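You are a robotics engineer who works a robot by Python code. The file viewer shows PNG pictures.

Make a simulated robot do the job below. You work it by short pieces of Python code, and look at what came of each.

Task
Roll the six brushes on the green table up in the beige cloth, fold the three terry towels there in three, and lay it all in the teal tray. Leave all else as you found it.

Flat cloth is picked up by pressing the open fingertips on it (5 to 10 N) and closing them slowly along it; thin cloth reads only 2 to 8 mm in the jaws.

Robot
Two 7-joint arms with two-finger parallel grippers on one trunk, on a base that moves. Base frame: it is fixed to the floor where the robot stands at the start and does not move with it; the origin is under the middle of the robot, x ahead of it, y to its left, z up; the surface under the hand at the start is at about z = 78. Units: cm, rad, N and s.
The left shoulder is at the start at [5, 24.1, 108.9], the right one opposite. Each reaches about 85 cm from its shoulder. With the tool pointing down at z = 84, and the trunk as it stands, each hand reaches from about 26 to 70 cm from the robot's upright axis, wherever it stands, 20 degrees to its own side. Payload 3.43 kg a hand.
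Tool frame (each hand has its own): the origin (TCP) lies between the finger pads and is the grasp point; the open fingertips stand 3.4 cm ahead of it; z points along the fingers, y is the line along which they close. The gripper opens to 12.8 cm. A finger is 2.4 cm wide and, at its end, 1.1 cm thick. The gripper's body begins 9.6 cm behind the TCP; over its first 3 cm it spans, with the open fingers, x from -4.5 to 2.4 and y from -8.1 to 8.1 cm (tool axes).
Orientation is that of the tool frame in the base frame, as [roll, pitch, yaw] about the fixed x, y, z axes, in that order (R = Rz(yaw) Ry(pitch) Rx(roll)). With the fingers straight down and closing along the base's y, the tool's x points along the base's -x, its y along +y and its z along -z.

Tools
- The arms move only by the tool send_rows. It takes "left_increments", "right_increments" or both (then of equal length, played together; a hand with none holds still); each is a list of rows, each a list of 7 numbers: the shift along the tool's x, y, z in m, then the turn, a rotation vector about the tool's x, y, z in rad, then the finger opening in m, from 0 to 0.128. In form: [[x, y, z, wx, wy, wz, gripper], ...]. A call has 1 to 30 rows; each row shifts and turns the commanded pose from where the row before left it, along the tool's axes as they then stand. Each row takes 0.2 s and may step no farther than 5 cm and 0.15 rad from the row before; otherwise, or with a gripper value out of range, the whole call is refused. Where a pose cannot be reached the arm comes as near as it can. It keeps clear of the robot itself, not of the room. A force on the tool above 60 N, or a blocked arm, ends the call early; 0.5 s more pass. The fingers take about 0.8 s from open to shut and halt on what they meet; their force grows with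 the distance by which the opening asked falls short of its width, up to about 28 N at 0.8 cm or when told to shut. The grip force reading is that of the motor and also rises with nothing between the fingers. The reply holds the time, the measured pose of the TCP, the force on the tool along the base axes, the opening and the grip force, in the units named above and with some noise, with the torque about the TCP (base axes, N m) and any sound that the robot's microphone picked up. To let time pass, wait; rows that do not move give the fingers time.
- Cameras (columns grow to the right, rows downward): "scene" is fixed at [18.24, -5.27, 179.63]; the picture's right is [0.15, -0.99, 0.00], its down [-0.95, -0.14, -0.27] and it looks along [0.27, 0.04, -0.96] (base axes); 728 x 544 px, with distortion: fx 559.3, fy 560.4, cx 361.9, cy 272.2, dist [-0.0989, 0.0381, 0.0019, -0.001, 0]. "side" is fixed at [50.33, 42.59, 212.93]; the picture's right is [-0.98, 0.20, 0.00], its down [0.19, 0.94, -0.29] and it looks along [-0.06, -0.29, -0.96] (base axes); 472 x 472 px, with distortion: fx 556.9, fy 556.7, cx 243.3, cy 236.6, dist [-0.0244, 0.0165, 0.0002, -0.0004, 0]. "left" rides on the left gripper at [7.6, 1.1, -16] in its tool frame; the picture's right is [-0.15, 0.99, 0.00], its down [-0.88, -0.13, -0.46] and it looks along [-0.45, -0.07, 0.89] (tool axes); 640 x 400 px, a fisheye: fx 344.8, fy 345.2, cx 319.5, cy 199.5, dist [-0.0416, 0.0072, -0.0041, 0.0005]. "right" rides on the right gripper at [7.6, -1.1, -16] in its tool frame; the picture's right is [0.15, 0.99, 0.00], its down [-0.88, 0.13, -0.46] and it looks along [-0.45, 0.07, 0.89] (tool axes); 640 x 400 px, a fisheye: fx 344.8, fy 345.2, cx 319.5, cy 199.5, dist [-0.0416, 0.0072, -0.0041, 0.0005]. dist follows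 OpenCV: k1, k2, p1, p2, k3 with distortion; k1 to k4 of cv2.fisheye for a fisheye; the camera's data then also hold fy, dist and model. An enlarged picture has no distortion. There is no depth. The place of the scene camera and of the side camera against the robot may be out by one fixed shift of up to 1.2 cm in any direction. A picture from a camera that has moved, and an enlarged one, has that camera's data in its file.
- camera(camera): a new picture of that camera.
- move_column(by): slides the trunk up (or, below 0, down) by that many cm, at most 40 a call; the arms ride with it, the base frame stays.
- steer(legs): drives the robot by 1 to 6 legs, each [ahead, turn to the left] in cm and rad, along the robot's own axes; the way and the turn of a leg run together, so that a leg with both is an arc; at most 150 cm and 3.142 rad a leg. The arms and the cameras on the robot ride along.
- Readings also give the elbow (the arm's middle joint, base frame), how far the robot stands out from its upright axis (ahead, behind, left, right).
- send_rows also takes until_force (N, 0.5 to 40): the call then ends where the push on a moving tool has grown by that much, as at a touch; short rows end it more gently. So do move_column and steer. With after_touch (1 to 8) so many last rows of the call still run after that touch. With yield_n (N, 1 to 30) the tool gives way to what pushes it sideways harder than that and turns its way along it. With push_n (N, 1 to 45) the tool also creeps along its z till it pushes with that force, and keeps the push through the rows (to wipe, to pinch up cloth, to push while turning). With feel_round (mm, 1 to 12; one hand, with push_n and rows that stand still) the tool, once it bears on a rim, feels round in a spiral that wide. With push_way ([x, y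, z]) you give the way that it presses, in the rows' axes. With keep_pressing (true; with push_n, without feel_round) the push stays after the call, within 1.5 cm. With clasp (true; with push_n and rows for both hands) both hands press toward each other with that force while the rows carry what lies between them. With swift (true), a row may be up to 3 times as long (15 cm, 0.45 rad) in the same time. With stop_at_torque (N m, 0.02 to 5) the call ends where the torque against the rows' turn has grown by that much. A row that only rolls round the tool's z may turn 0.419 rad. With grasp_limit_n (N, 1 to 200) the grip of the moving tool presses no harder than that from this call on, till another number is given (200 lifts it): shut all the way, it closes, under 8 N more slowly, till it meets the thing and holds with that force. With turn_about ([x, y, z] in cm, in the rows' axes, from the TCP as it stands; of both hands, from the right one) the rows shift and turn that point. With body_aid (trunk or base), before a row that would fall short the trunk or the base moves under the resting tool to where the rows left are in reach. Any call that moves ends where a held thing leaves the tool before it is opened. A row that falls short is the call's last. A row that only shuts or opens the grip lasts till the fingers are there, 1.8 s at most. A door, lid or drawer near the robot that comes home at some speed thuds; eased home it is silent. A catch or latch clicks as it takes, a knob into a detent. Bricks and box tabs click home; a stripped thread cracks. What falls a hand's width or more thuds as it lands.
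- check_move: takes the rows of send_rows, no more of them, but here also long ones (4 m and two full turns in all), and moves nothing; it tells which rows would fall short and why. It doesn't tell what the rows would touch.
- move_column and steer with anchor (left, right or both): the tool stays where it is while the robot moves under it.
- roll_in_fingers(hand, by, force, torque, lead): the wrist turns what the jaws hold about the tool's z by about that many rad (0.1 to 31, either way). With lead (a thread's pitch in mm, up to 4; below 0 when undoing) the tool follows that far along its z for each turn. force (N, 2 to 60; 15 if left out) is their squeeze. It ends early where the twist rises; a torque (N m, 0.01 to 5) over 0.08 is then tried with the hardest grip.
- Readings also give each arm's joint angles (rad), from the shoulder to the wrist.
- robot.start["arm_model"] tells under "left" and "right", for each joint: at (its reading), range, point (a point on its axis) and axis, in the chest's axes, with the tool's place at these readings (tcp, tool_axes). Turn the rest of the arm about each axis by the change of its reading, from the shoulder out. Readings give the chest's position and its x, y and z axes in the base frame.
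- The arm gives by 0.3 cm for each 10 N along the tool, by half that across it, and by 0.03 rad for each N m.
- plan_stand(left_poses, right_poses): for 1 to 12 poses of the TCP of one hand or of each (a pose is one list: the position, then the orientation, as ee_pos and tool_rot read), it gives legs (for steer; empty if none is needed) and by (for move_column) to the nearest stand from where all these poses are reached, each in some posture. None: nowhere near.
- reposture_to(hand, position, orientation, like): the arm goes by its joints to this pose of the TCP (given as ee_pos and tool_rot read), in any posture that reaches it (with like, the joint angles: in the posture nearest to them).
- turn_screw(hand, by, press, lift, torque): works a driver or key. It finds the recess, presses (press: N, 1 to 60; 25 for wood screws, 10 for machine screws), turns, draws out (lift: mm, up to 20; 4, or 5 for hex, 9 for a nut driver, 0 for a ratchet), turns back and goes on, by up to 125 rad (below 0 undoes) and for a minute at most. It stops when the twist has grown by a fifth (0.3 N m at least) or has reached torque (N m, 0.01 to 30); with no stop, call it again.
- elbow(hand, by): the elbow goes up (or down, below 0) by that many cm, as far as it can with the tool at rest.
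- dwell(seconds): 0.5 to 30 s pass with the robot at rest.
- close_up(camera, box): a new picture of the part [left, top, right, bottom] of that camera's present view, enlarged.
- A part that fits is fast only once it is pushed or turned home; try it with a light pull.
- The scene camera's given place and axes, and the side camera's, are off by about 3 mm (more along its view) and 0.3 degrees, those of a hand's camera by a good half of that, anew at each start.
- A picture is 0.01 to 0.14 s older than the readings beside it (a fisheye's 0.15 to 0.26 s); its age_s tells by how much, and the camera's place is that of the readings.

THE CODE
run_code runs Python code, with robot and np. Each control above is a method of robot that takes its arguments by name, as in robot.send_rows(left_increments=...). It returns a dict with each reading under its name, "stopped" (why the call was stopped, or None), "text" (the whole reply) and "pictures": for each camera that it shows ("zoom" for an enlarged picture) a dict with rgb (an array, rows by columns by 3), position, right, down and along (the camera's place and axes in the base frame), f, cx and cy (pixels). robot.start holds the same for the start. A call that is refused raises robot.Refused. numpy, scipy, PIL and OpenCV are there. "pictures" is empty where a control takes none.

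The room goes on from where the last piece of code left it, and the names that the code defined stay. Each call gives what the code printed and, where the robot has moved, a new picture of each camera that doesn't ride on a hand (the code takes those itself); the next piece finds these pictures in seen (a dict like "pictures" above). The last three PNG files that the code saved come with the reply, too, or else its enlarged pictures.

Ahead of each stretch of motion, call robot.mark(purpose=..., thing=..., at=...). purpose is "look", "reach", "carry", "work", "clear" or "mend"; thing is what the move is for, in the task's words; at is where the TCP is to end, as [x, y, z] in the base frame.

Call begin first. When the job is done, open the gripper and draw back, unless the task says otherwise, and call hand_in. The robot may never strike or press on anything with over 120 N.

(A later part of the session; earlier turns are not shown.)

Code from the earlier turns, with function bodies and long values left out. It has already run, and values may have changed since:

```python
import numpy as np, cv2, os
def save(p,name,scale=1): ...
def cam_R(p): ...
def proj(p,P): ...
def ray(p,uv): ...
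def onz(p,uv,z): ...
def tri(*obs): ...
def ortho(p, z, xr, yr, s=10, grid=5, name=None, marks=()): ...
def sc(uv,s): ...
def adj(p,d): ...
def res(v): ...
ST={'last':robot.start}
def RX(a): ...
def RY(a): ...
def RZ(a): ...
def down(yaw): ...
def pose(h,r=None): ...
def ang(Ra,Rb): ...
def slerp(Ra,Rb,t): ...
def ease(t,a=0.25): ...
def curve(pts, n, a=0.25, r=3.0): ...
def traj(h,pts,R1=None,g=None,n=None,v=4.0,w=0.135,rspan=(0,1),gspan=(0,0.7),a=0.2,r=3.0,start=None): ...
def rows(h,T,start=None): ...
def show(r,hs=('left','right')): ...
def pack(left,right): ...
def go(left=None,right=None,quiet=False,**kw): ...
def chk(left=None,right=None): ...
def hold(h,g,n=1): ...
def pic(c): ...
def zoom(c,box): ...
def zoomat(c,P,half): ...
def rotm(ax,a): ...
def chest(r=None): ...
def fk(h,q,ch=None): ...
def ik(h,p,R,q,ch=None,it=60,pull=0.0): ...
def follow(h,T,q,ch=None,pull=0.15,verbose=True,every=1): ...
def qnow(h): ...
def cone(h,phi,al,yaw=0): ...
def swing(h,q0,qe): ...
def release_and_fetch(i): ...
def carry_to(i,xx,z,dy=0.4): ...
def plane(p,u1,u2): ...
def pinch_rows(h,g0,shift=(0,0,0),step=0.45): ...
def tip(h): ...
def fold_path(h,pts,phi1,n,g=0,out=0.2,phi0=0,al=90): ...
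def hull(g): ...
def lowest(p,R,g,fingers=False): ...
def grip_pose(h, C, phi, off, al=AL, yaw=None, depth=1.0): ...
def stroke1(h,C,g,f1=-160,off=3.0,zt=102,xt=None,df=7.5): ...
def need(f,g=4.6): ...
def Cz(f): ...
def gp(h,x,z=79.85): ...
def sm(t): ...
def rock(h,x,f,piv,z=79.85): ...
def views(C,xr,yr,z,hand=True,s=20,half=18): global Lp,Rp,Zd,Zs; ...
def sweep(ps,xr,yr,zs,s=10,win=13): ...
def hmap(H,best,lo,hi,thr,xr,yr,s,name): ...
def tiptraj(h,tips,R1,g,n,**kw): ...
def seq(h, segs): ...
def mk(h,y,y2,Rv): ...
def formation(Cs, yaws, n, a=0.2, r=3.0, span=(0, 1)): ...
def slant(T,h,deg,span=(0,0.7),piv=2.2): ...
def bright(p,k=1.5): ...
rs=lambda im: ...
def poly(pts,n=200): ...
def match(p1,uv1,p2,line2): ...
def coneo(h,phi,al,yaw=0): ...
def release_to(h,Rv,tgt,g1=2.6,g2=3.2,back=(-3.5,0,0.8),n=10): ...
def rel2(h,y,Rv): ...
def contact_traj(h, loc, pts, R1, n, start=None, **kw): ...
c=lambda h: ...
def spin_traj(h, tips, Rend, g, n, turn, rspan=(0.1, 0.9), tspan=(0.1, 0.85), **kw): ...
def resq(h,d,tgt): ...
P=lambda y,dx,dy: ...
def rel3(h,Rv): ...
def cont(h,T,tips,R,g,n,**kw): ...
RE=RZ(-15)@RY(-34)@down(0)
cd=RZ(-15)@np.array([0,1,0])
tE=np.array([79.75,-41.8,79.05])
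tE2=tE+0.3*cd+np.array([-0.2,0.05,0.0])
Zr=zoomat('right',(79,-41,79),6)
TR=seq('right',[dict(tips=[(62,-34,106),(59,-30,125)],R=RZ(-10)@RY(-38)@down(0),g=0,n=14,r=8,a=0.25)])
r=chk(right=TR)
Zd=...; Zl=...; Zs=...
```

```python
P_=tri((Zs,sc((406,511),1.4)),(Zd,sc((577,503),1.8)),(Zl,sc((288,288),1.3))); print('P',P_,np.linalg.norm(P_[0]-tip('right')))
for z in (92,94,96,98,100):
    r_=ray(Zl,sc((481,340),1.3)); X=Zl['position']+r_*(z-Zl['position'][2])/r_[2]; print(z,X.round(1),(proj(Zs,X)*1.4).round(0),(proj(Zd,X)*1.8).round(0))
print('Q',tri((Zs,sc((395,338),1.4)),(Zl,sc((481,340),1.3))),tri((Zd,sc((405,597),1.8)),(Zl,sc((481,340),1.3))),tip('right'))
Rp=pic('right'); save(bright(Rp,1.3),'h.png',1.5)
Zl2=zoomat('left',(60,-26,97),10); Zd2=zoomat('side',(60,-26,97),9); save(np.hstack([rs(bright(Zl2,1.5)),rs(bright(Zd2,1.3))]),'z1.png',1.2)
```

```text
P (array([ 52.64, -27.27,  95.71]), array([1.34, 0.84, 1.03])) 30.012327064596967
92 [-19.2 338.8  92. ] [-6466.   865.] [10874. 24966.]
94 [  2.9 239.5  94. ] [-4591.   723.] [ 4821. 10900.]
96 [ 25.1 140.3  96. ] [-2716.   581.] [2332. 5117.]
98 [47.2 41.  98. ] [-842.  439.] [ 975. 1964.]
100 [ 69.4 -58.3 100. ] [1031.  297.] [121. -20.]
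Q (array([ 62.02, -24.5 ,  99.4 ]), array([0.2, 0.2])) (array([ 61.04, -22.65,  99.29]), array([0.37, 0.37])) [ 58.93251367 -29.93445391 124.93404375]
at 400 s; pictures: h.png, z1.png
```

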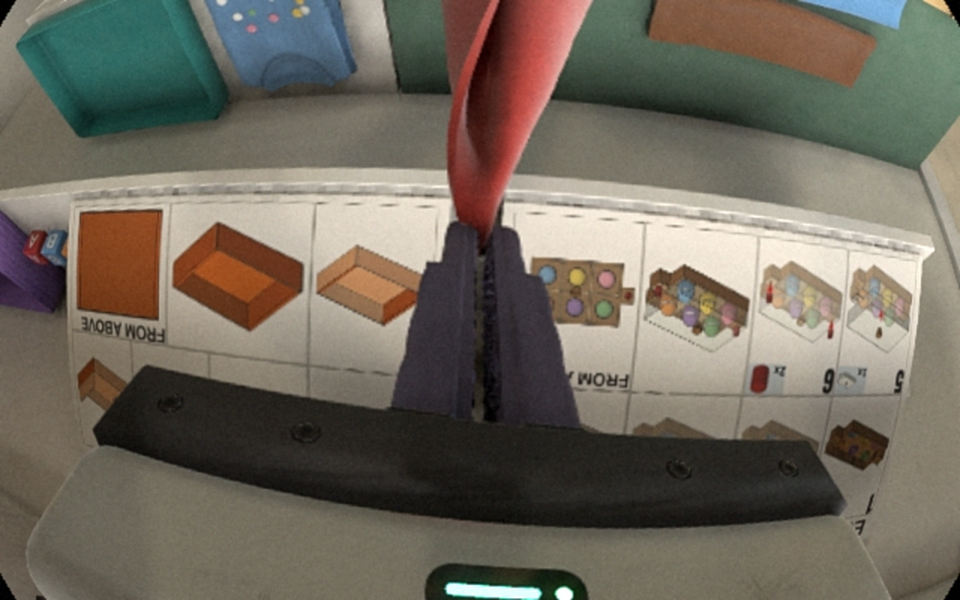

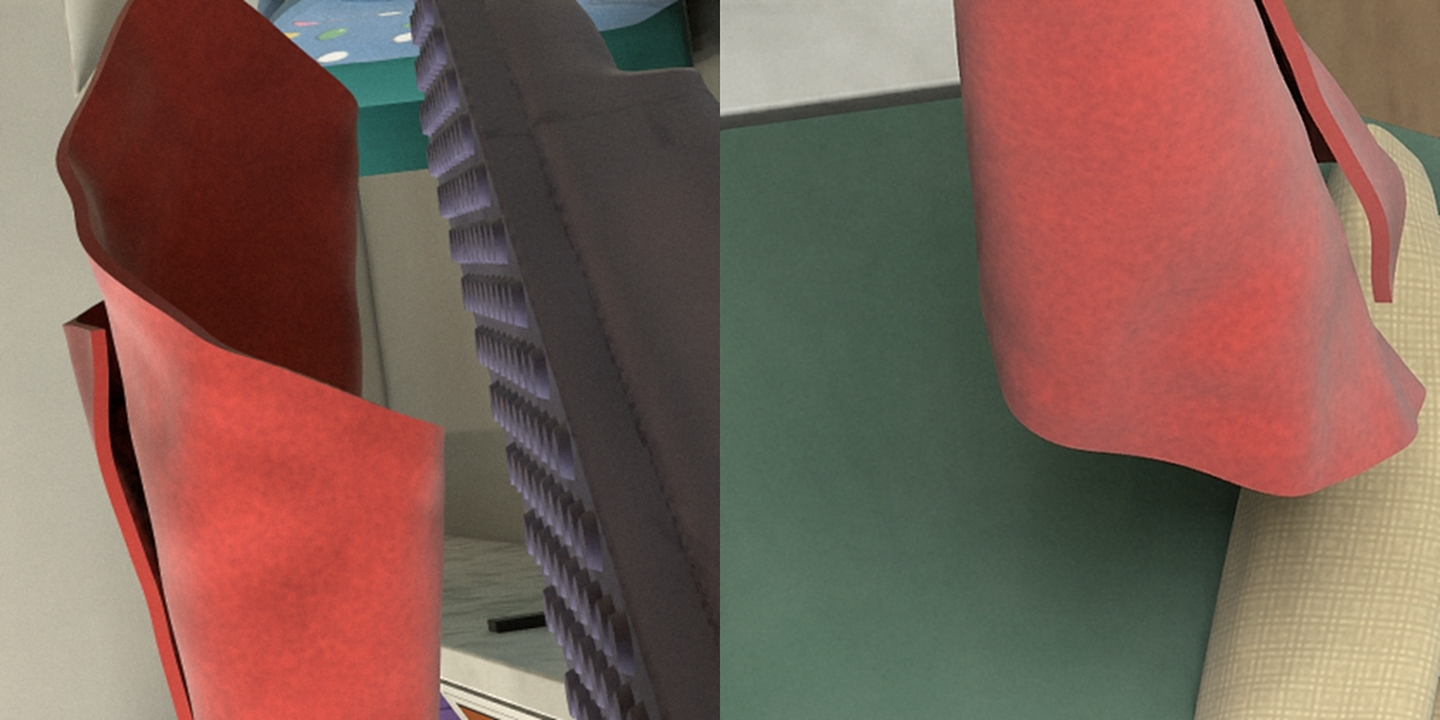

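```python
Ztr=zoom('right',[0,0,170,110]); TRAY1=Ztr
RL=coneo('left',0,30,25)
TR=seq('right',[dict(tips=[(57,-24,124.5)],R=RZ(-5)@RY(-63)@down(0),g=0,n=14,a=0.35)])
TL=seq('left',[dict(tips=[(44,-5,95)],R=RL,g=4,n=14)])
follow('right',TR,qnow('right'),every=6); follow('left',TL,qnow('left'),every=6)
r=chk(TL,TR)
if r['text'].startswith('every'):
    robot.mark(purpose='work',thing='red towel (free its second corner)',at=list(np.round(TR[-1][0],1)))
    go(TL,TR); ST['last']=robot.dwell(seconds=2.0)
    Zs=zoomat('scene',(55,-22,100),16); Zl=zoomat('left',(54,-22,97),14); Zd=zoomat('side',(55,-22,100),16)
    save(bright(Zs,1.2),'zs.png',1.4); save(bright(Zl,1.5),'zl.png',1.3); save(bright(Zd,1.2),'zd.png',1.8)
```

```text
0 [ 56.8 -29.5 127.6] [ 2.54  0.81 -1.66  1.53 -1.44  1.79 -2.29] err 0.00 0.000 margin 0.22 elb [ 27. -45. 128.] wr [ 43. -27. 146.]
6 [ 55.4 -26.6 126.9] [ 2.47  0.9  -1.51  1.84 -1.59  1.73 -2.12] err 0.00 0.000 margin 0.28 elb [ 27. -47. 126.] wr [ 37. -24. 142.]
12 [ 54.  -23.8 126.1] [ 2.41  0.96 -1.43  2.11 -1.76  1.66 -1.97] err 0.00 0.000 margin 0.35 elb [ 27. -48. 124.] wr [ 33. -22. 137.]
13 [ 54.  -23.7 126. ] [ 2.41  0.96 -1.43  2.11 -1.76  1.66 -1.96] err 0.00 0.000 margin 0.35 elb [ 27. -48. 124.] wr [ 33. -22. 137.]
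0 [49.3 21.6 96.6] [ 1.09  1.47 -1.09  2.    2.45 -1.   -1.16] err 0.00 0.000 margin 0.42 elb [ 19.  55. 108.] wr [ 46.  42. 108.]
6 [46.1  9.9 96.7] [ 0.89  1.29 -0.86  2.37  1.81 -0.72 -0.39] err 0.00 0.000 margin 0.14 elb [ 23.  53. 104.] wr [ 40.  29. 108.]
10 [43.7  1.2 96.7] [ 0.96  0.93 -0.96  2.51  1.13 -0.9   0.33] err 0.31 0.007 margin 0.00 elb [31. 48. 99.] wr [ 36.  20. 109.]
11 [43.2 -0.8 96.7] [ 0.92  0.79 -0.93  2.51  1.03 -1.02  0.4 ] err 0.60 0.013 margin 0.00 elb [33. 45. 96.] wr [ 36.  18. 109.]
12 [42.9 -1.9 96.7] [ 0.86  0.69 -0.89  2.51  0.96 -1.12  0.42] err 0.70 0.015 margin 0.00 elb [34. 43. 94.] wr [ 35.  16. 109.]
13 [42.8 -2.3 96.7] [ 0.81  0.64 -0.85  2.51  0.94 -1.19  0.4 ] err 0.72 0.015 margin 0.00 elb [34. 41. 93.] wr [ 35.  16. 109.]
left hand would fall short: row 11, 12, 14 (row 11: joint 4 at its end (1 is at the shoulder); short by 1.2 cm and 0.017 rad; the last pose is in reach with the trunk moved by -10.0 cm; with body_aid the robot looks for a place from which the rows are in reach)
at 403 s; pictures: scene, side, 682_zoom.png
```

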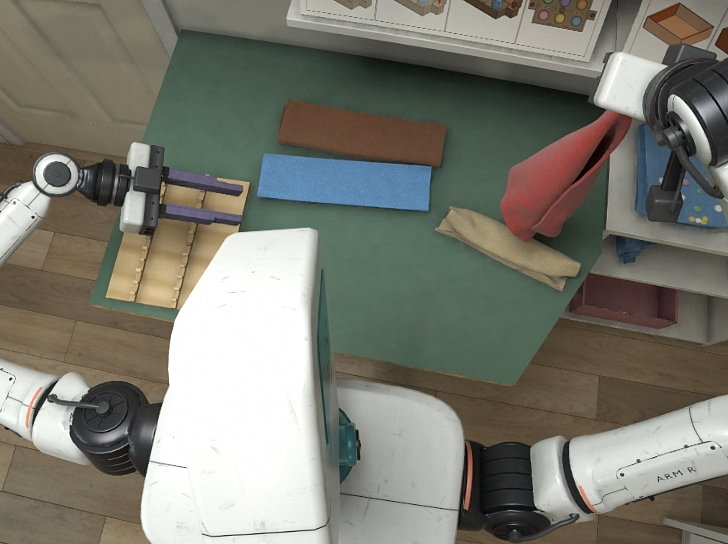

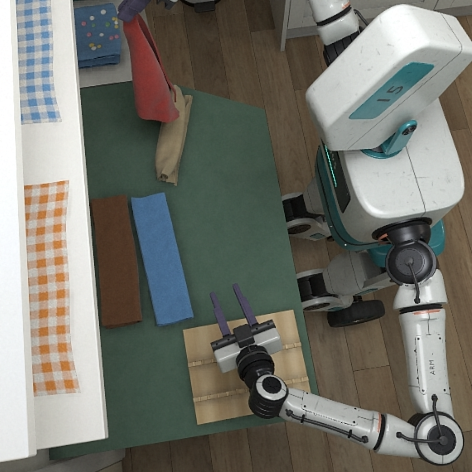

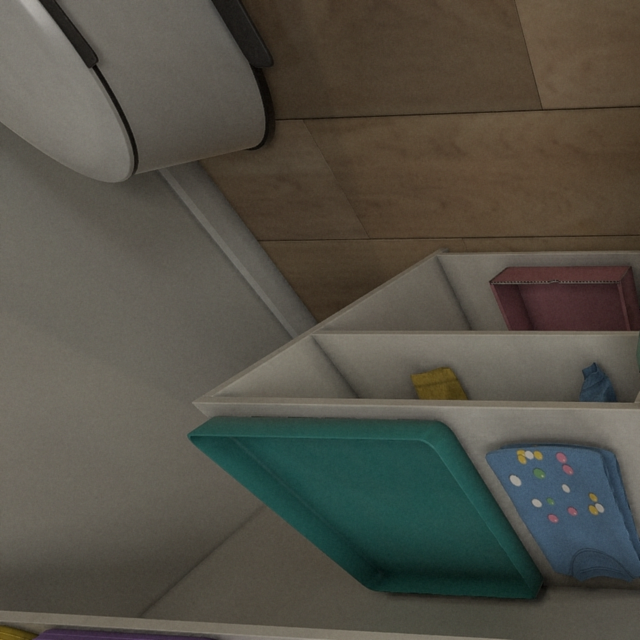

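```python
RL=coneo('left',0,30,12)
TR=seq('right',[dict(tips=[(58,-24,124.5)],R=RZ(-10)@RY(-63)@down(0),g=0,n=14,a=0.35)])
TL=seq('left',[dict(tips=[(49,-6,95)],R=RL,g=4,n=14)])
follow('left',TL,qnow('left'),every=13)
r=chk(TL,TR)
if r['text'].startswith('every'):
    robot.mark(purpose='work',thing='red towel (free its second corner)',at=list(np.round(TR[-1][0],1)))
    go(TL,TR); ST['last']=robot.dwell(seconds=2.0)
    Zs=zoomat('scene',(55,-22,100),16); Zl=zoomat('left',(54,-22,97),14); Zd=zoomat('side',(55,-22,100),16)
    save(bright(Zs,1.2),'zs.png',1.4); save(bright(Zl,1.5),'zl.png',1.3); save(bright(Zd,1.2),'zd.png',1.8)
```

```text
0 [49.4 21.6 96.6] [ 1.09  1.47 -1.09  1.99  2.44 -1.   -1.16] err 0.00 0.000 margin 0.42 elb [ 19.  55. 108.] wr [ 46.  42. 108.]
13 [48.4 -3.1 96.7] [ 0.99  0.71 -0.95  2.21  1.39 -0.94 -0.06] err 0.00 0.000 margin 0.31 elb [35. 43. 97.] wr [ 44.  17. 109.]
every row is in reach
t 406.4 stopped None
  left [48.51, -3.08, 96.8] [-3.14, 1.051, 1.78] F [-0.1, 1.0, 2.5] w 3.95 gf 0.0 q [1.393, 0.833, -1.401, 2.203, 1.504, -0.62, -0.009] elb [36.0, 45.7, 105.7]
  right [55.01, -23.48, 126.07] [3.14, 1.1, 2.967] F [0.1, 6.9, 0.7] w 0.45 gf 4.6 q [2.653, 0.881, -1.745, 2.077, -1.721, 1.557, -1.854] elb [24.2, -46.8, 127.9]
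  NOTE ["left joints allow a turn about the tool's z of: [2.967, -2.967]", "right joints allow a turn about the tool's z of: [4.887, -1.047]"]
at 409 s; pictures: scene, side, zs.png, zl.png, zd.png
```

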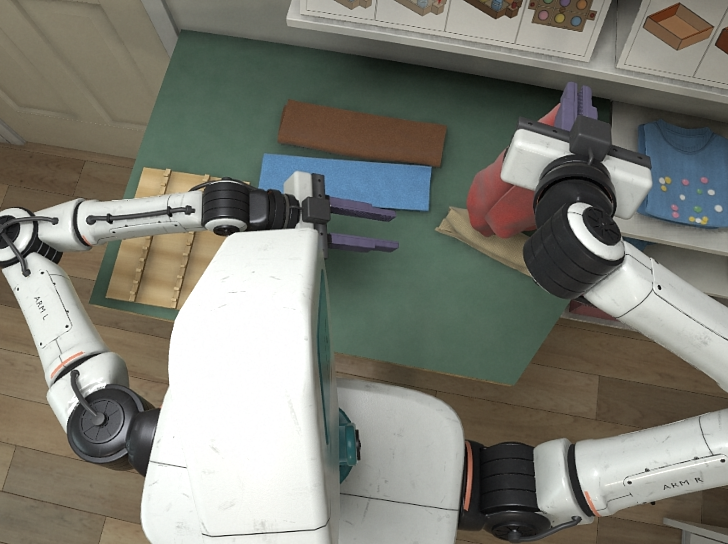

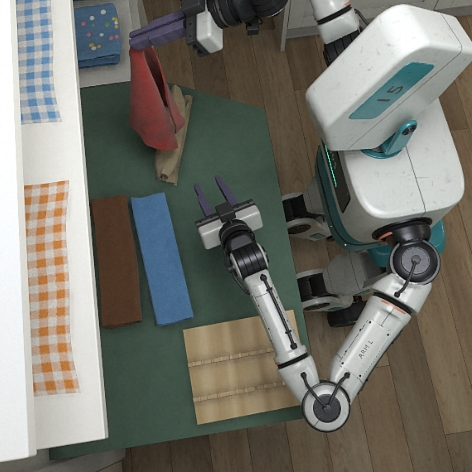

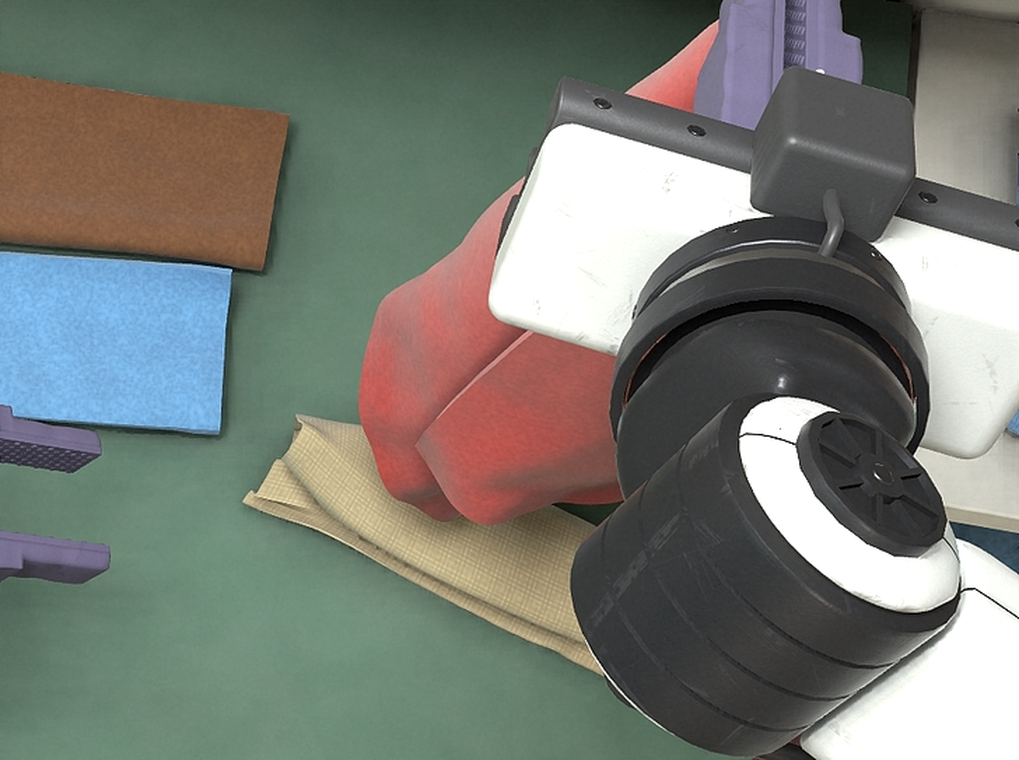

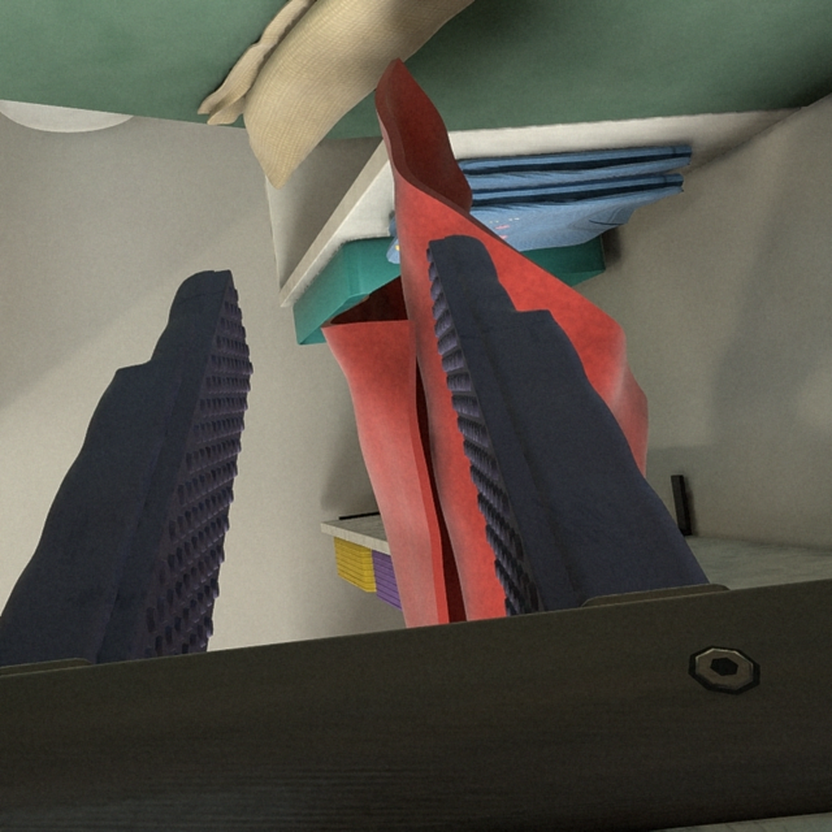

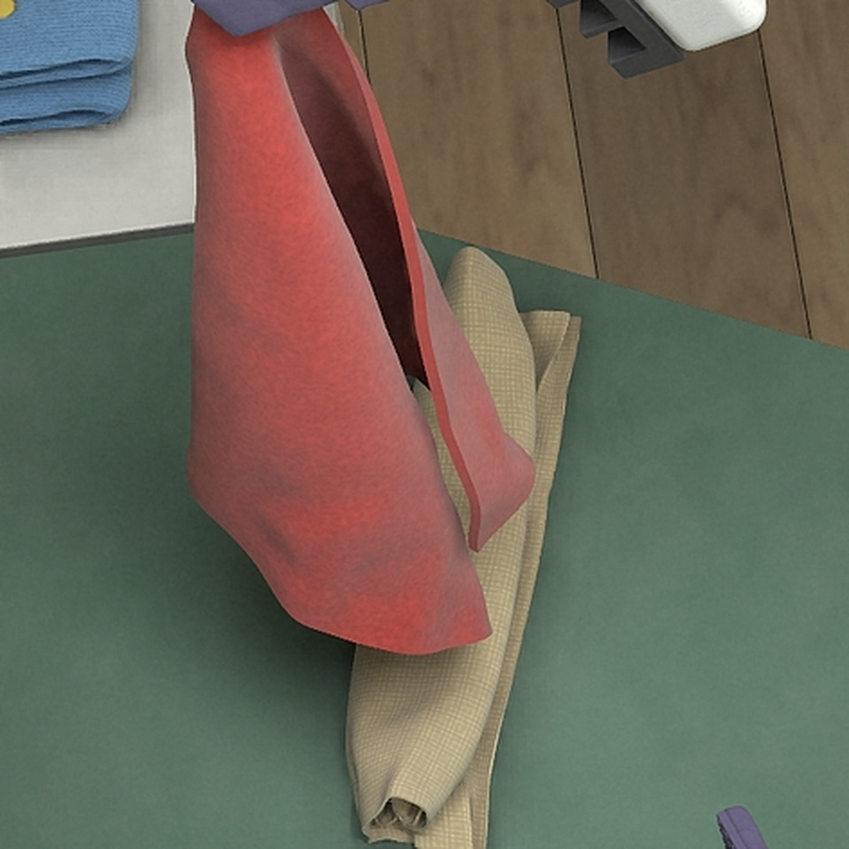

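```python
for i in range(3):
    Zd=zoomat('side',(55,-22,104),14); Zs=zoomat('scene',(54,-22,99),10); Zl=zoomat('left',(54,-22,99),10)
Zd_b=zoomat('side',(55,-22,104),14); print(np.abs(Zd_b['rgb'].astype(float)-Zd['rgb']).mean())
save(bright(Zs,1.2),'zs.png',1.4); save(bright(Zl,1.5),'zl.png',1.3); save(bright(Zd,1.3),'zd.png',2)
```

```text
1.3040373934693097
at 409 s; pictures: zs.png, zl.png, zd.png
```

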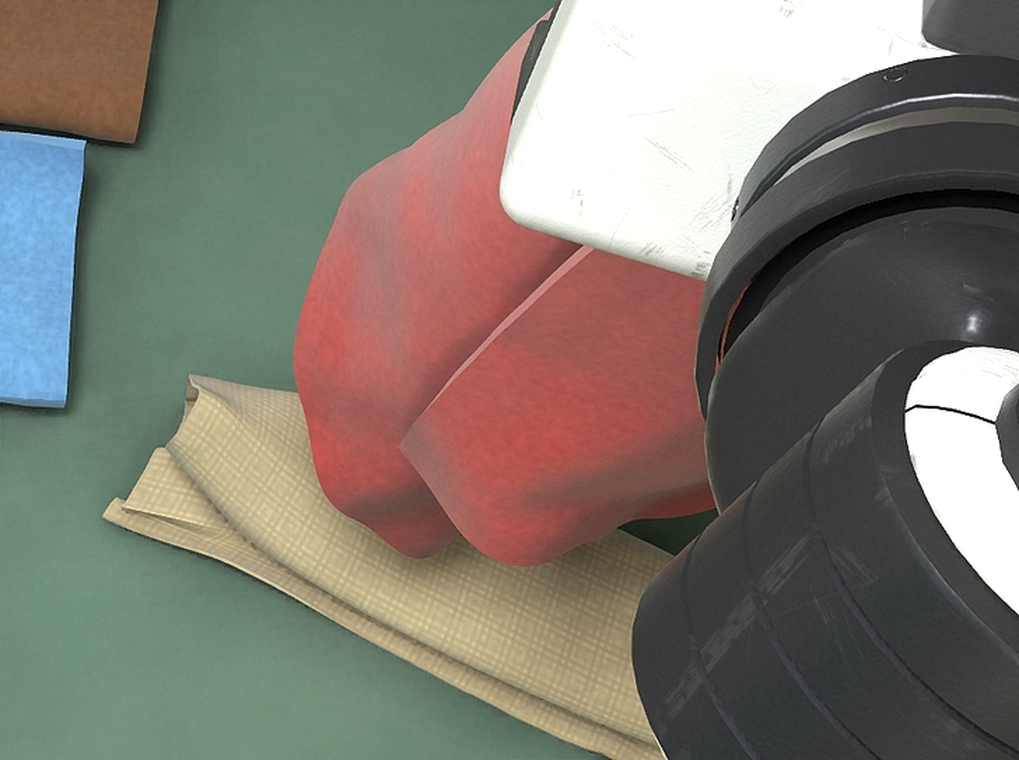

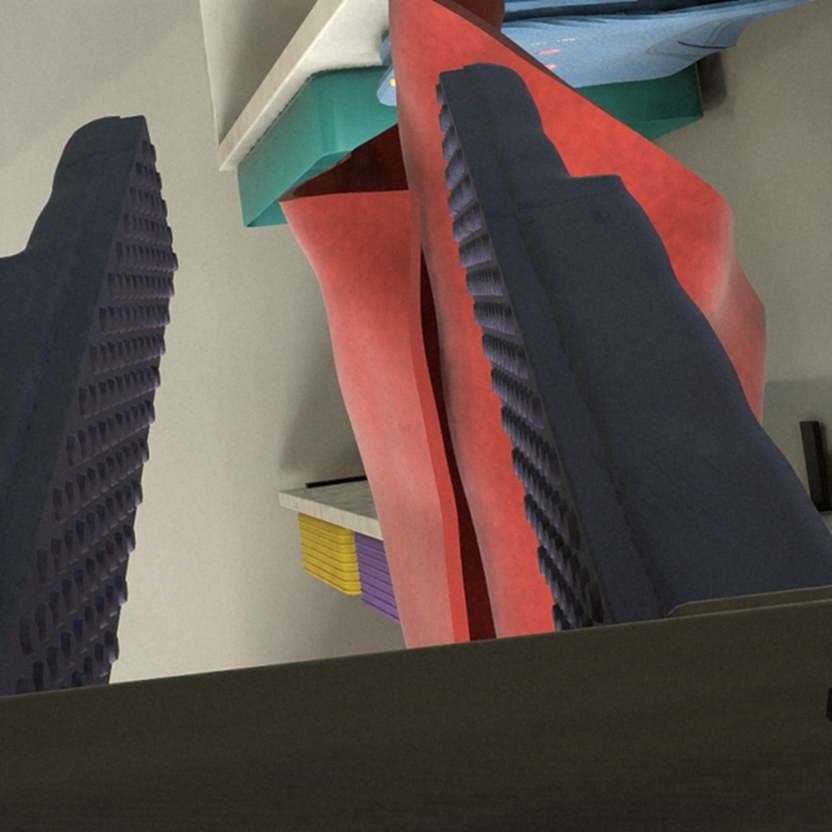

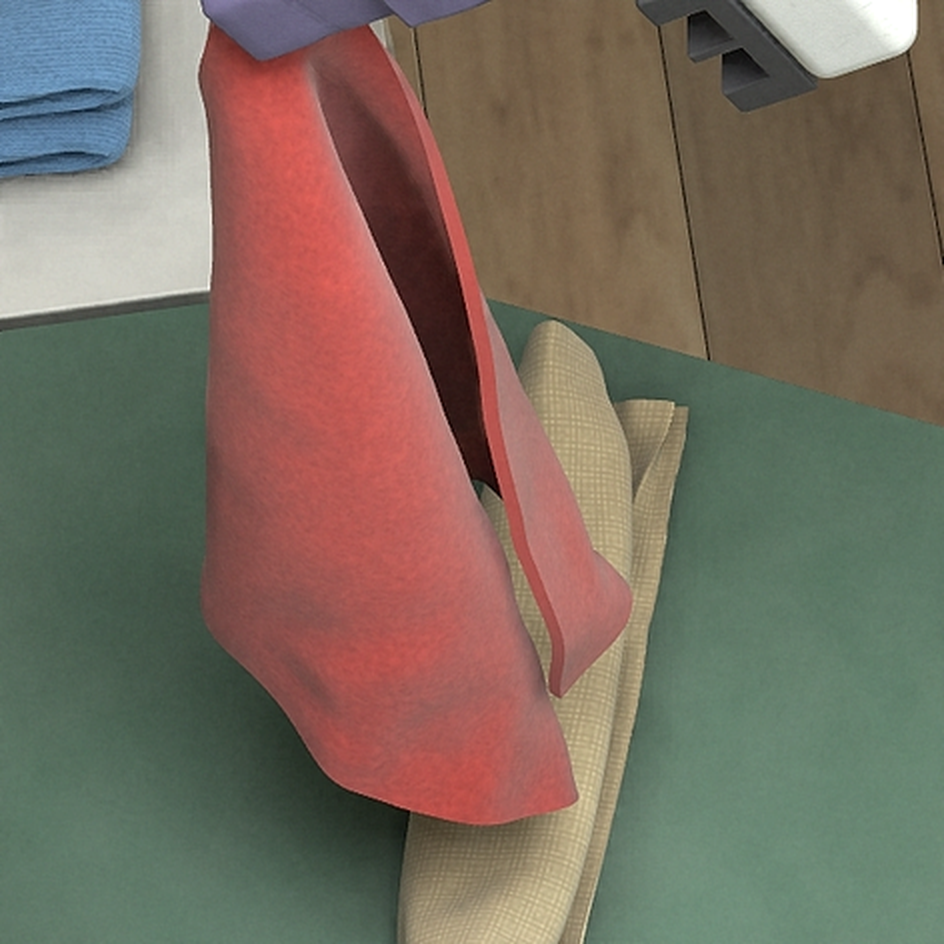

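```python
ld=[sc(uv,2) for uv in [(556,694),(558,640),(533,575),(510,500),(490,420),(486,365),(462,255),(432,150),(410,95),(372,25)]]
print('P',tri((Zs,sc((401,447),1.4)),(Zd,sc((556,694),2)),(Zl,sc((414,190),1.3))))
for uv in [(401,447),(430,403),(470,355),(520,307),(585,248)]: print('scene',uv,match(Zs,sc(uv,1.4),Zd,ld))
ll=[sc(uv,1.3) for uv in [(414,190),(415,300),(430,400),(450,500),(462,640)]]
print('bulge',tri((Zs,sc((520,566),1.4)),(Zd,sc((632,605),2)),(Zl,sc((281,203),1.3))))
print(tip('right'),pose('right')[1].round(2))
for uv,zs in [((510,500),(103,105)),((490,420),(106,108,110)),((486,365),(109,111)),((462,255),(113,115)),((432,150),(118,120)),((372,25),(122,124))]:
    print(uv,[onz(Zd,sc(uv,2),z).round(1) for z in zs])
print('lobe',[(onz(Zd,sc(uv,2),z).round(1)) for uv,z in [((400,300),112),((435,400),108),((478,500),104)]])
```

```text
P (array([ 54.39, -20.33,  93.6 ]), array([0.18, 0.07, 0.23]))
scene (401, 447) (array([ 54.31, -20.41,  93.43]), np.float64(0.1))
scene (430, 403) (array([ 53.9 , -20.31,  97.55]), np.float64(0.03))
scene (470, 355) (array([ 54.14, -20.7 , 100.35]), np.float64(0.03))
scene (520, 307) (array([ 54.29, -21.25, 103.19]), np.float64(0.01))
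scene (585, 248) (array([ 54.33, -21.91, 106.77]), np.float64(0.02))
bulge (array([ 51.57, -23.66,  93.02]), array([0.34, 0.35, 0.24]))
[ 58.00497633 -24.03101708 124.49777514] [[-0.45  0.17  0.88]
 [ 0.08  0.99 -0.15]
 [-0.89  0.   -0.45]]
(510, 500) [array([ 54.3, -21.8, 103. ]), array([ 54.3, -20.6, 105. ])]
(490, 420) [array([ 54.4, -22.6, 106. ]), array([ 54.3, -21.4, 108. ]), array([ 54.2, -20.1, 110. ])]
(486, 365) [array([ 54.1, -22.5, 109. ]), array([ 54. , -21.2, 111. ])]
(462, 255) [array([ 54.1, -23.4, 113. ]), array([ 54., -22., 115.])]
(432, 150) [array([ 54.2, -23.2, 118. ]), array([ 54.1, -21.8, 120. ])]
(372, 25) [array([ 54.9, -24.3, 122. ]), array([ 54.8, -22.8, 124. ])]
lobe [array([ 56., -23., 112.]), array([ 55.7, -22.3, 108. ]), array([ 55.2, -21.3, 104. ])]
at 409 s; pictures: none, as the robot has not moved
```

```python
RE1=coneo('left',0,28,-4); t1=np.array([52.8,-24.2,110.0])
T1=seq('left',[dict(tips=[t1-8*RE1[:,2],t1],R=RE1,g=4.0,n=14,rspan=(0,0.6),r=4)])
q,_=follow('left',T1,qnow('left'),every=4)
RE2=coneo('left',0,22,-22)
T2=cont('left',T1,[(52.6,-23.2,103),(51.8,-21.4,94.9)],RE2,4.0,12)[len(T1):]
follow('left',T2,q,every=4)
r=chk(T1+T2)
if r['text'].startswith('every'):
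    robot.mark(purpose='reach',thing='red towel (second corner)',at=list(np.round(T2[-1][0],1)))
    go(T1)
    Zl=zoomat('left',t1,8); Zd=zoomat('side',t1,12)
    save(bright(Zl,1.5),'zl.png',1.3); save(bright(Zd,1.3),'zd.png',1.8)
```

```text
0 [48.6 -3.3 97.2] [ 1.36  0.82 -1.35  2.19  1.51 -0.66 -0.03] err 0.00 0.000 margin 0.32 elb [ 36.  45. 105.] wr [ 45.  17. 109.]
4 [ 50.7  -7.7 104.5] [ 1.35  0.57 -1.09  1.94  1.74 -0.92 -0.22] err 0.00 0.000 margin 0.57 elb [ 41.  39. 104.] wr [ 49.  13. 116.]
8 [ 53.  -12.9 113. ] [ 1.45  0.26 -0.92  1.57  1.82 -1.17 -0.36] err 0.00 0.000 margin 0.66 elb [ 44.  30. 107.] wr [ 54.   8. 124.]
12 [ 53.  -20.8 111.8] [ 1.49  0.06 -1.    1.41  1.75 -1.08 -0.36] err 0.00 0.000 margin 0.46 elb [ 45.  24. 108.] wr [ 54.  -0. 123.]
13 [ 53.  -21.2 111.6] [ 1.49  0.05 -1.01  1.4   1.75 -1.07 -0.36] err 0.00 0.000 margin 0.45 elb [ 45.  24. 108.] wr [ 54.  -0. 123.]
0 [ 53.  -21.2 111.3] [ 1.48  0.05 -1.02  1.4   1.75 -1.07 -0.37] err 0.00 0.000 margin 0.46 elb [ 45.  24. 108.] wr [ 55.  -0. 122.]
4 [ 53.2 -20.3 105.4] [ 1.32  0.06 -0.99  1.37  1.81 -1.1  -0.62] err 0.00 0.000 margin 0.46 elb [ 44.  24. 103.] wr [ 57.   1. 116.]
8 [ 53.1 -19.1  99. ] [ 1.16  0.05 -0.95  1.28  1.86 -1.2  -0.91] err 0.00 0.000 margin 0.45 elb [43. 24. 98.] wr [ 60.   1. 108.]
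11 [ 53.  -18.5  96.2] [ 1.1   0.03 -0.93  1.21  1.89 -1.25 -1.04] err 0.00 0.000 margin 0.43 elb [42. 23. 96.] wr [ 61.   2. 105.]
every row is in reach
t 412.4 stopped None
  left [53.11, -21.24, 111.54] [-3.142, 1.08, 1.503] F [-0.5, 0.5, 4.0] w 3.95 gf 0.1 q [1.642, 0.122, -1.232, 1.398, 1.974, -0.909, -0.417] elb [44.8, 26.0, 112.2]
  NOTE ["left joints allow a turn about the tool's z of: [2.618, -3.84]"]
at 413 s; pictures: scene, side, zl.png, zd.png
```

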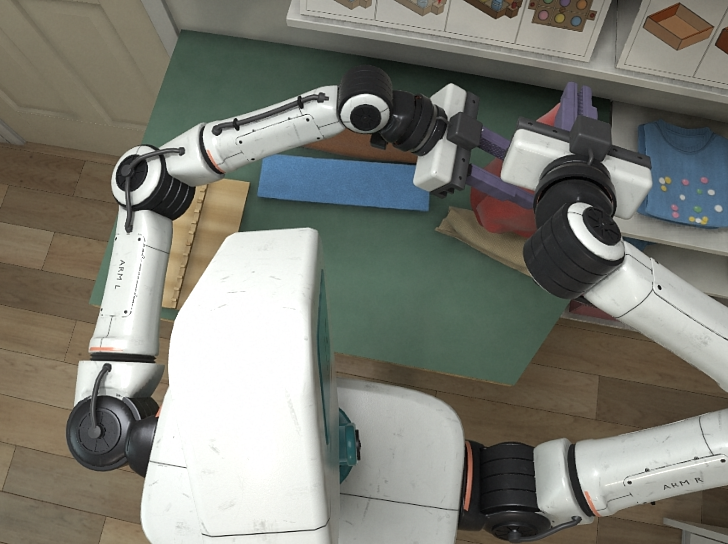

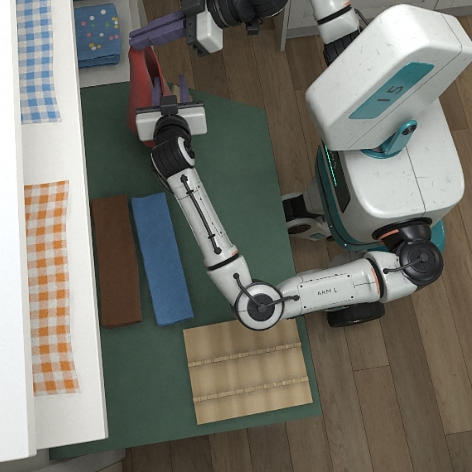

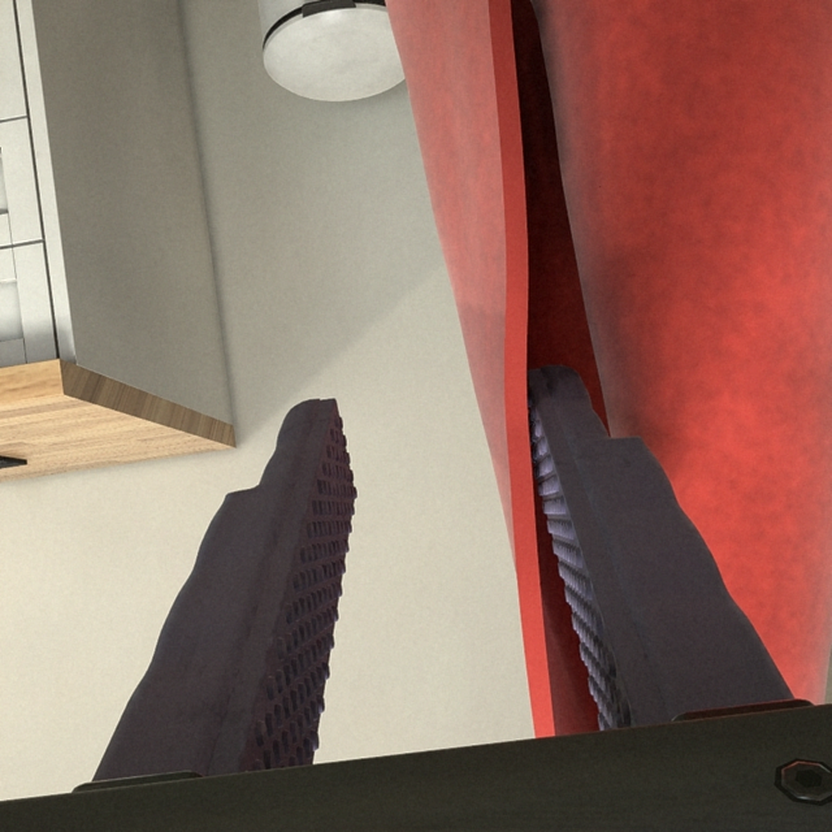

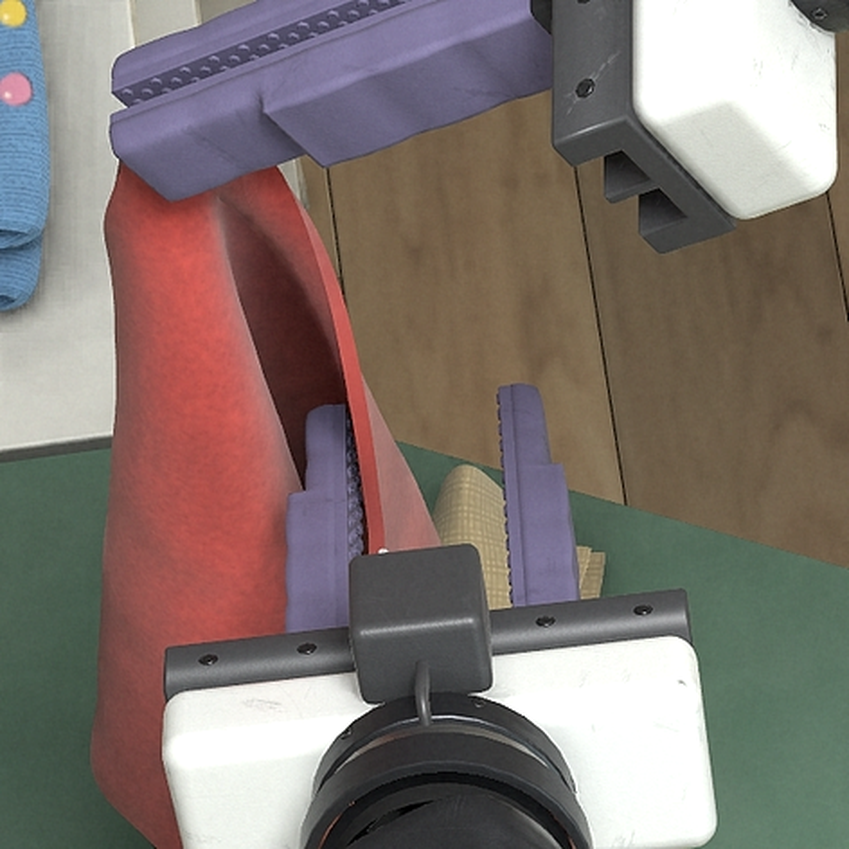

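```python
print(tip('left'), tip('right'))
print(len(T2))
print(chk(T2,None) if False else '')
Lp=pic('left'); Rp=pic('right')
save(Lp,'L.png',1.5); save(Rp,'R.png',1.5)
import inspect
```

```text
[ 52.90823962 -24.23186133 109.93748369] [ 58.00497633 -24.02101708 124.49777514]
12

at 415 s; pictures: L.png, R.png
```

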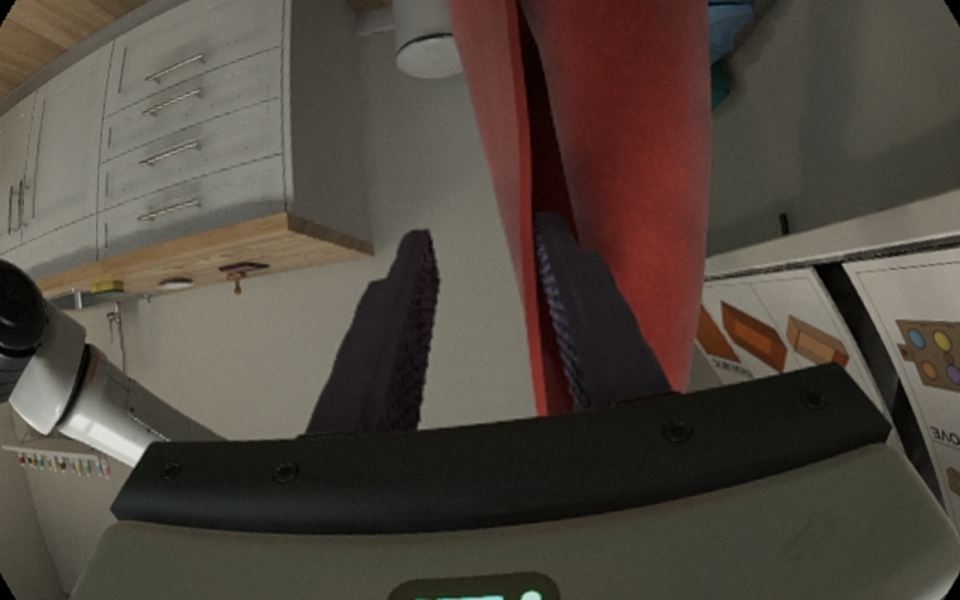

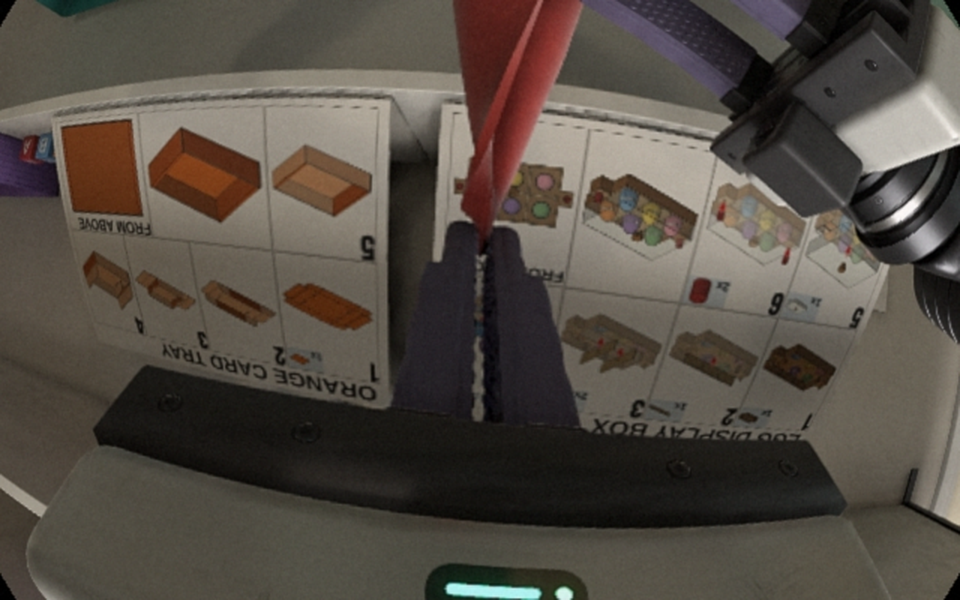

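```python
r=chk(T2,None)
if r['text'].startswith('every'):
    robot.mark(purpose='reach',thing='red terry towel',at=[float(v) for v in T2[-1][0]])
    go(T2)
    Lp=pic('left'); save(Lp,'L.png',1.5)
    Zs=zoomat('scene',(53,-21,96),14); save(Zs,'zs.png')
    Zd=zoomat('side',(53,-21,96),14); save(Zd,'zd.png')
```

```text
every row is in reach
t 417.6 stopped None
  left [52.87, -18.45, 96.15] [-3.14, 1.185, 1.192] F [0.6, 0.0, 3.4] w 3.95 gf 0.2 q [1.225, 0.108, -1.157, 1.225, 2.117, -1.112, -1.1] elb [43.4, 25.6, 99.6]
  NOTE ["left joints allow a turn about the tool's z of: [1.92, -4.363]"]
at 418 s; pictures: scene, side, L.png, zs.png, zd.png
```

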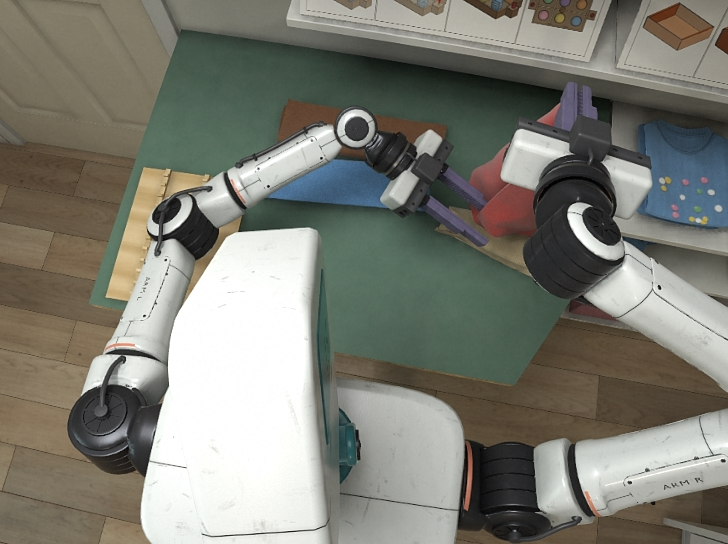

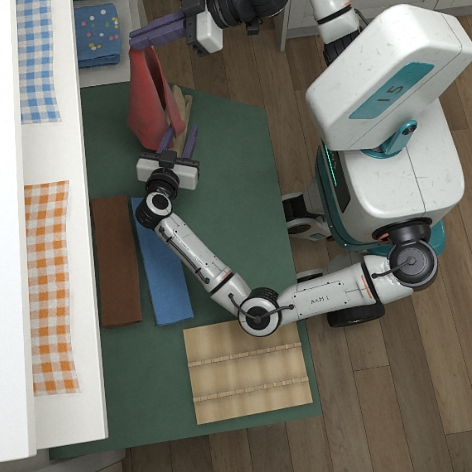

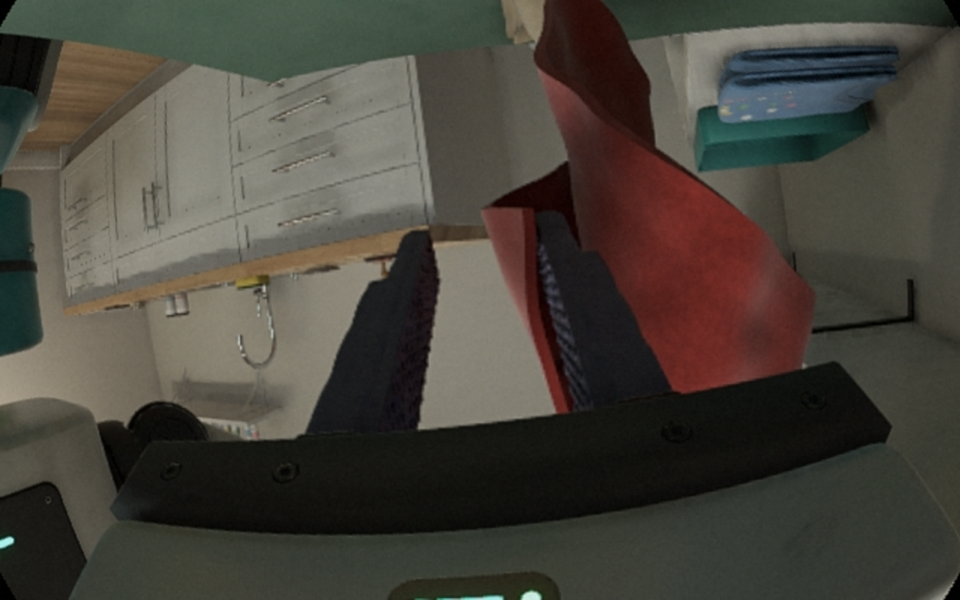

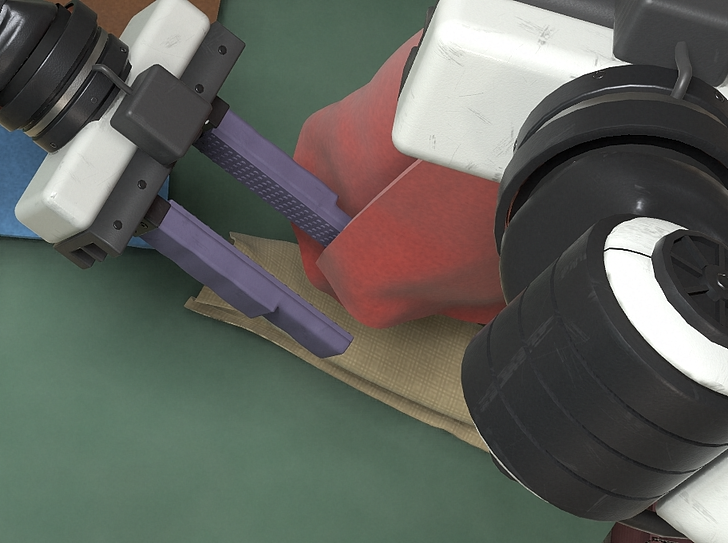

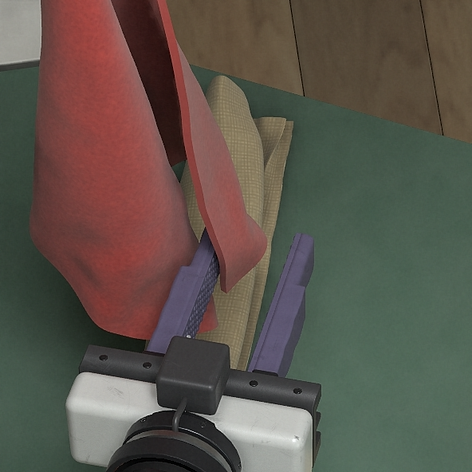

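```python
P=tri([(Zs,(315,262)),(Zd,(222,292))]) if False else None
```

```text
(*obs)
at 418 s; pictures: none, as the robot has not moved
```

```python
p,R=pose('left')
for obs in ([(Zs,(315,262)),(Zd,(224,291))],[(Zs,(315,262)),(Zd,(224,291)),(Lp,(528/1.5,209/1.5))]):
    X,e=tri(*obs); print(X,e,(R.T@(X-p)).round(2))
X,e=tri((Zs,(345,345)),(Zd,(303,238))); print('fingertip',X,e,(R.T@(X-p)).round(2))
X,e=tri((Zs,(370,327)),(Zd,(266,245)),(Lp,(483/1.5,210/1.5))); print('bulge',X,e,(R.T@(X-p)).round(2))
```

```text
[ 54.46 -19.02  93.67] [0.07 0.07] [2.32 1.69 0.88]
[ 54.58 -19.09  93.62] [0.18 0.08 0.23] [2.36 1.83 0.91]
fingertip [ 49.37 -20.61  95.46] [0.01 0.01] [-0.6  -2.45  3.32]
bulge [ 51.61 -22.16  93.03] [0.18 0.21 0.23] [1.42 0.21 4.8 ]
at 418 s; pictures: none, as the robot has not moved
```

```python
p,R=pose('left')
robot.mark(purpose='reach',thing='red terry towel',at=[float(v) for v in p])
go([(p+R[:,1]*0.3,R,2.6),(p+R[:,1]*0.6,R,1.2),(p+R[:,1]*0.7,R,0),(p+R[:,1]*0.7,R,0)])
Lp=pic('left'); save(Lp,'L.png',1.5)
Zs=zoomat('scene',(53,-21,96),14); save(Zs,'zs.png')
Zd=zoomat('side',(53,-21,96),14); save(Zd,'zd.png')
print(tip('left'),tip('right'),np.linalg.norm(tip('left')-tip('right')))
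print(pose('left')[1].round(2)); print(pose('right')[1].round(2))
```

```text
t 423.6 stopped None
  left [53.51, -18.73, 96.1] [-3.138, 1.185, 1.194] F [0.5, 0.2, 3.3] w 0.38 gf 6.8 q [1.23, 0.086, -1.15, 1.178, 2.119, -1.129, -1.119] elb [43.5, 25.0, 99.8]
  NOTE ["left joints allow a turn about the tool's z of: [1.92, -4.363]"]
[ 52.33959194 -21.65459847  94.82059828] [ 58.00497633 -24.03101708 124.49777514] 30.306414704670985
[[ 0.14  0.93 -0.34]
 [ 0.35 -0.37 -0.86]
 [-0.93 -0.   -0.38]]
[[-0.45  0.17  0.88]
 [ 0.08  0.99 -0.15]
 [-0.89  0.   -0.45]]
at 424 s; pictures: scene, side, L.png, zs.png, zd.png
```

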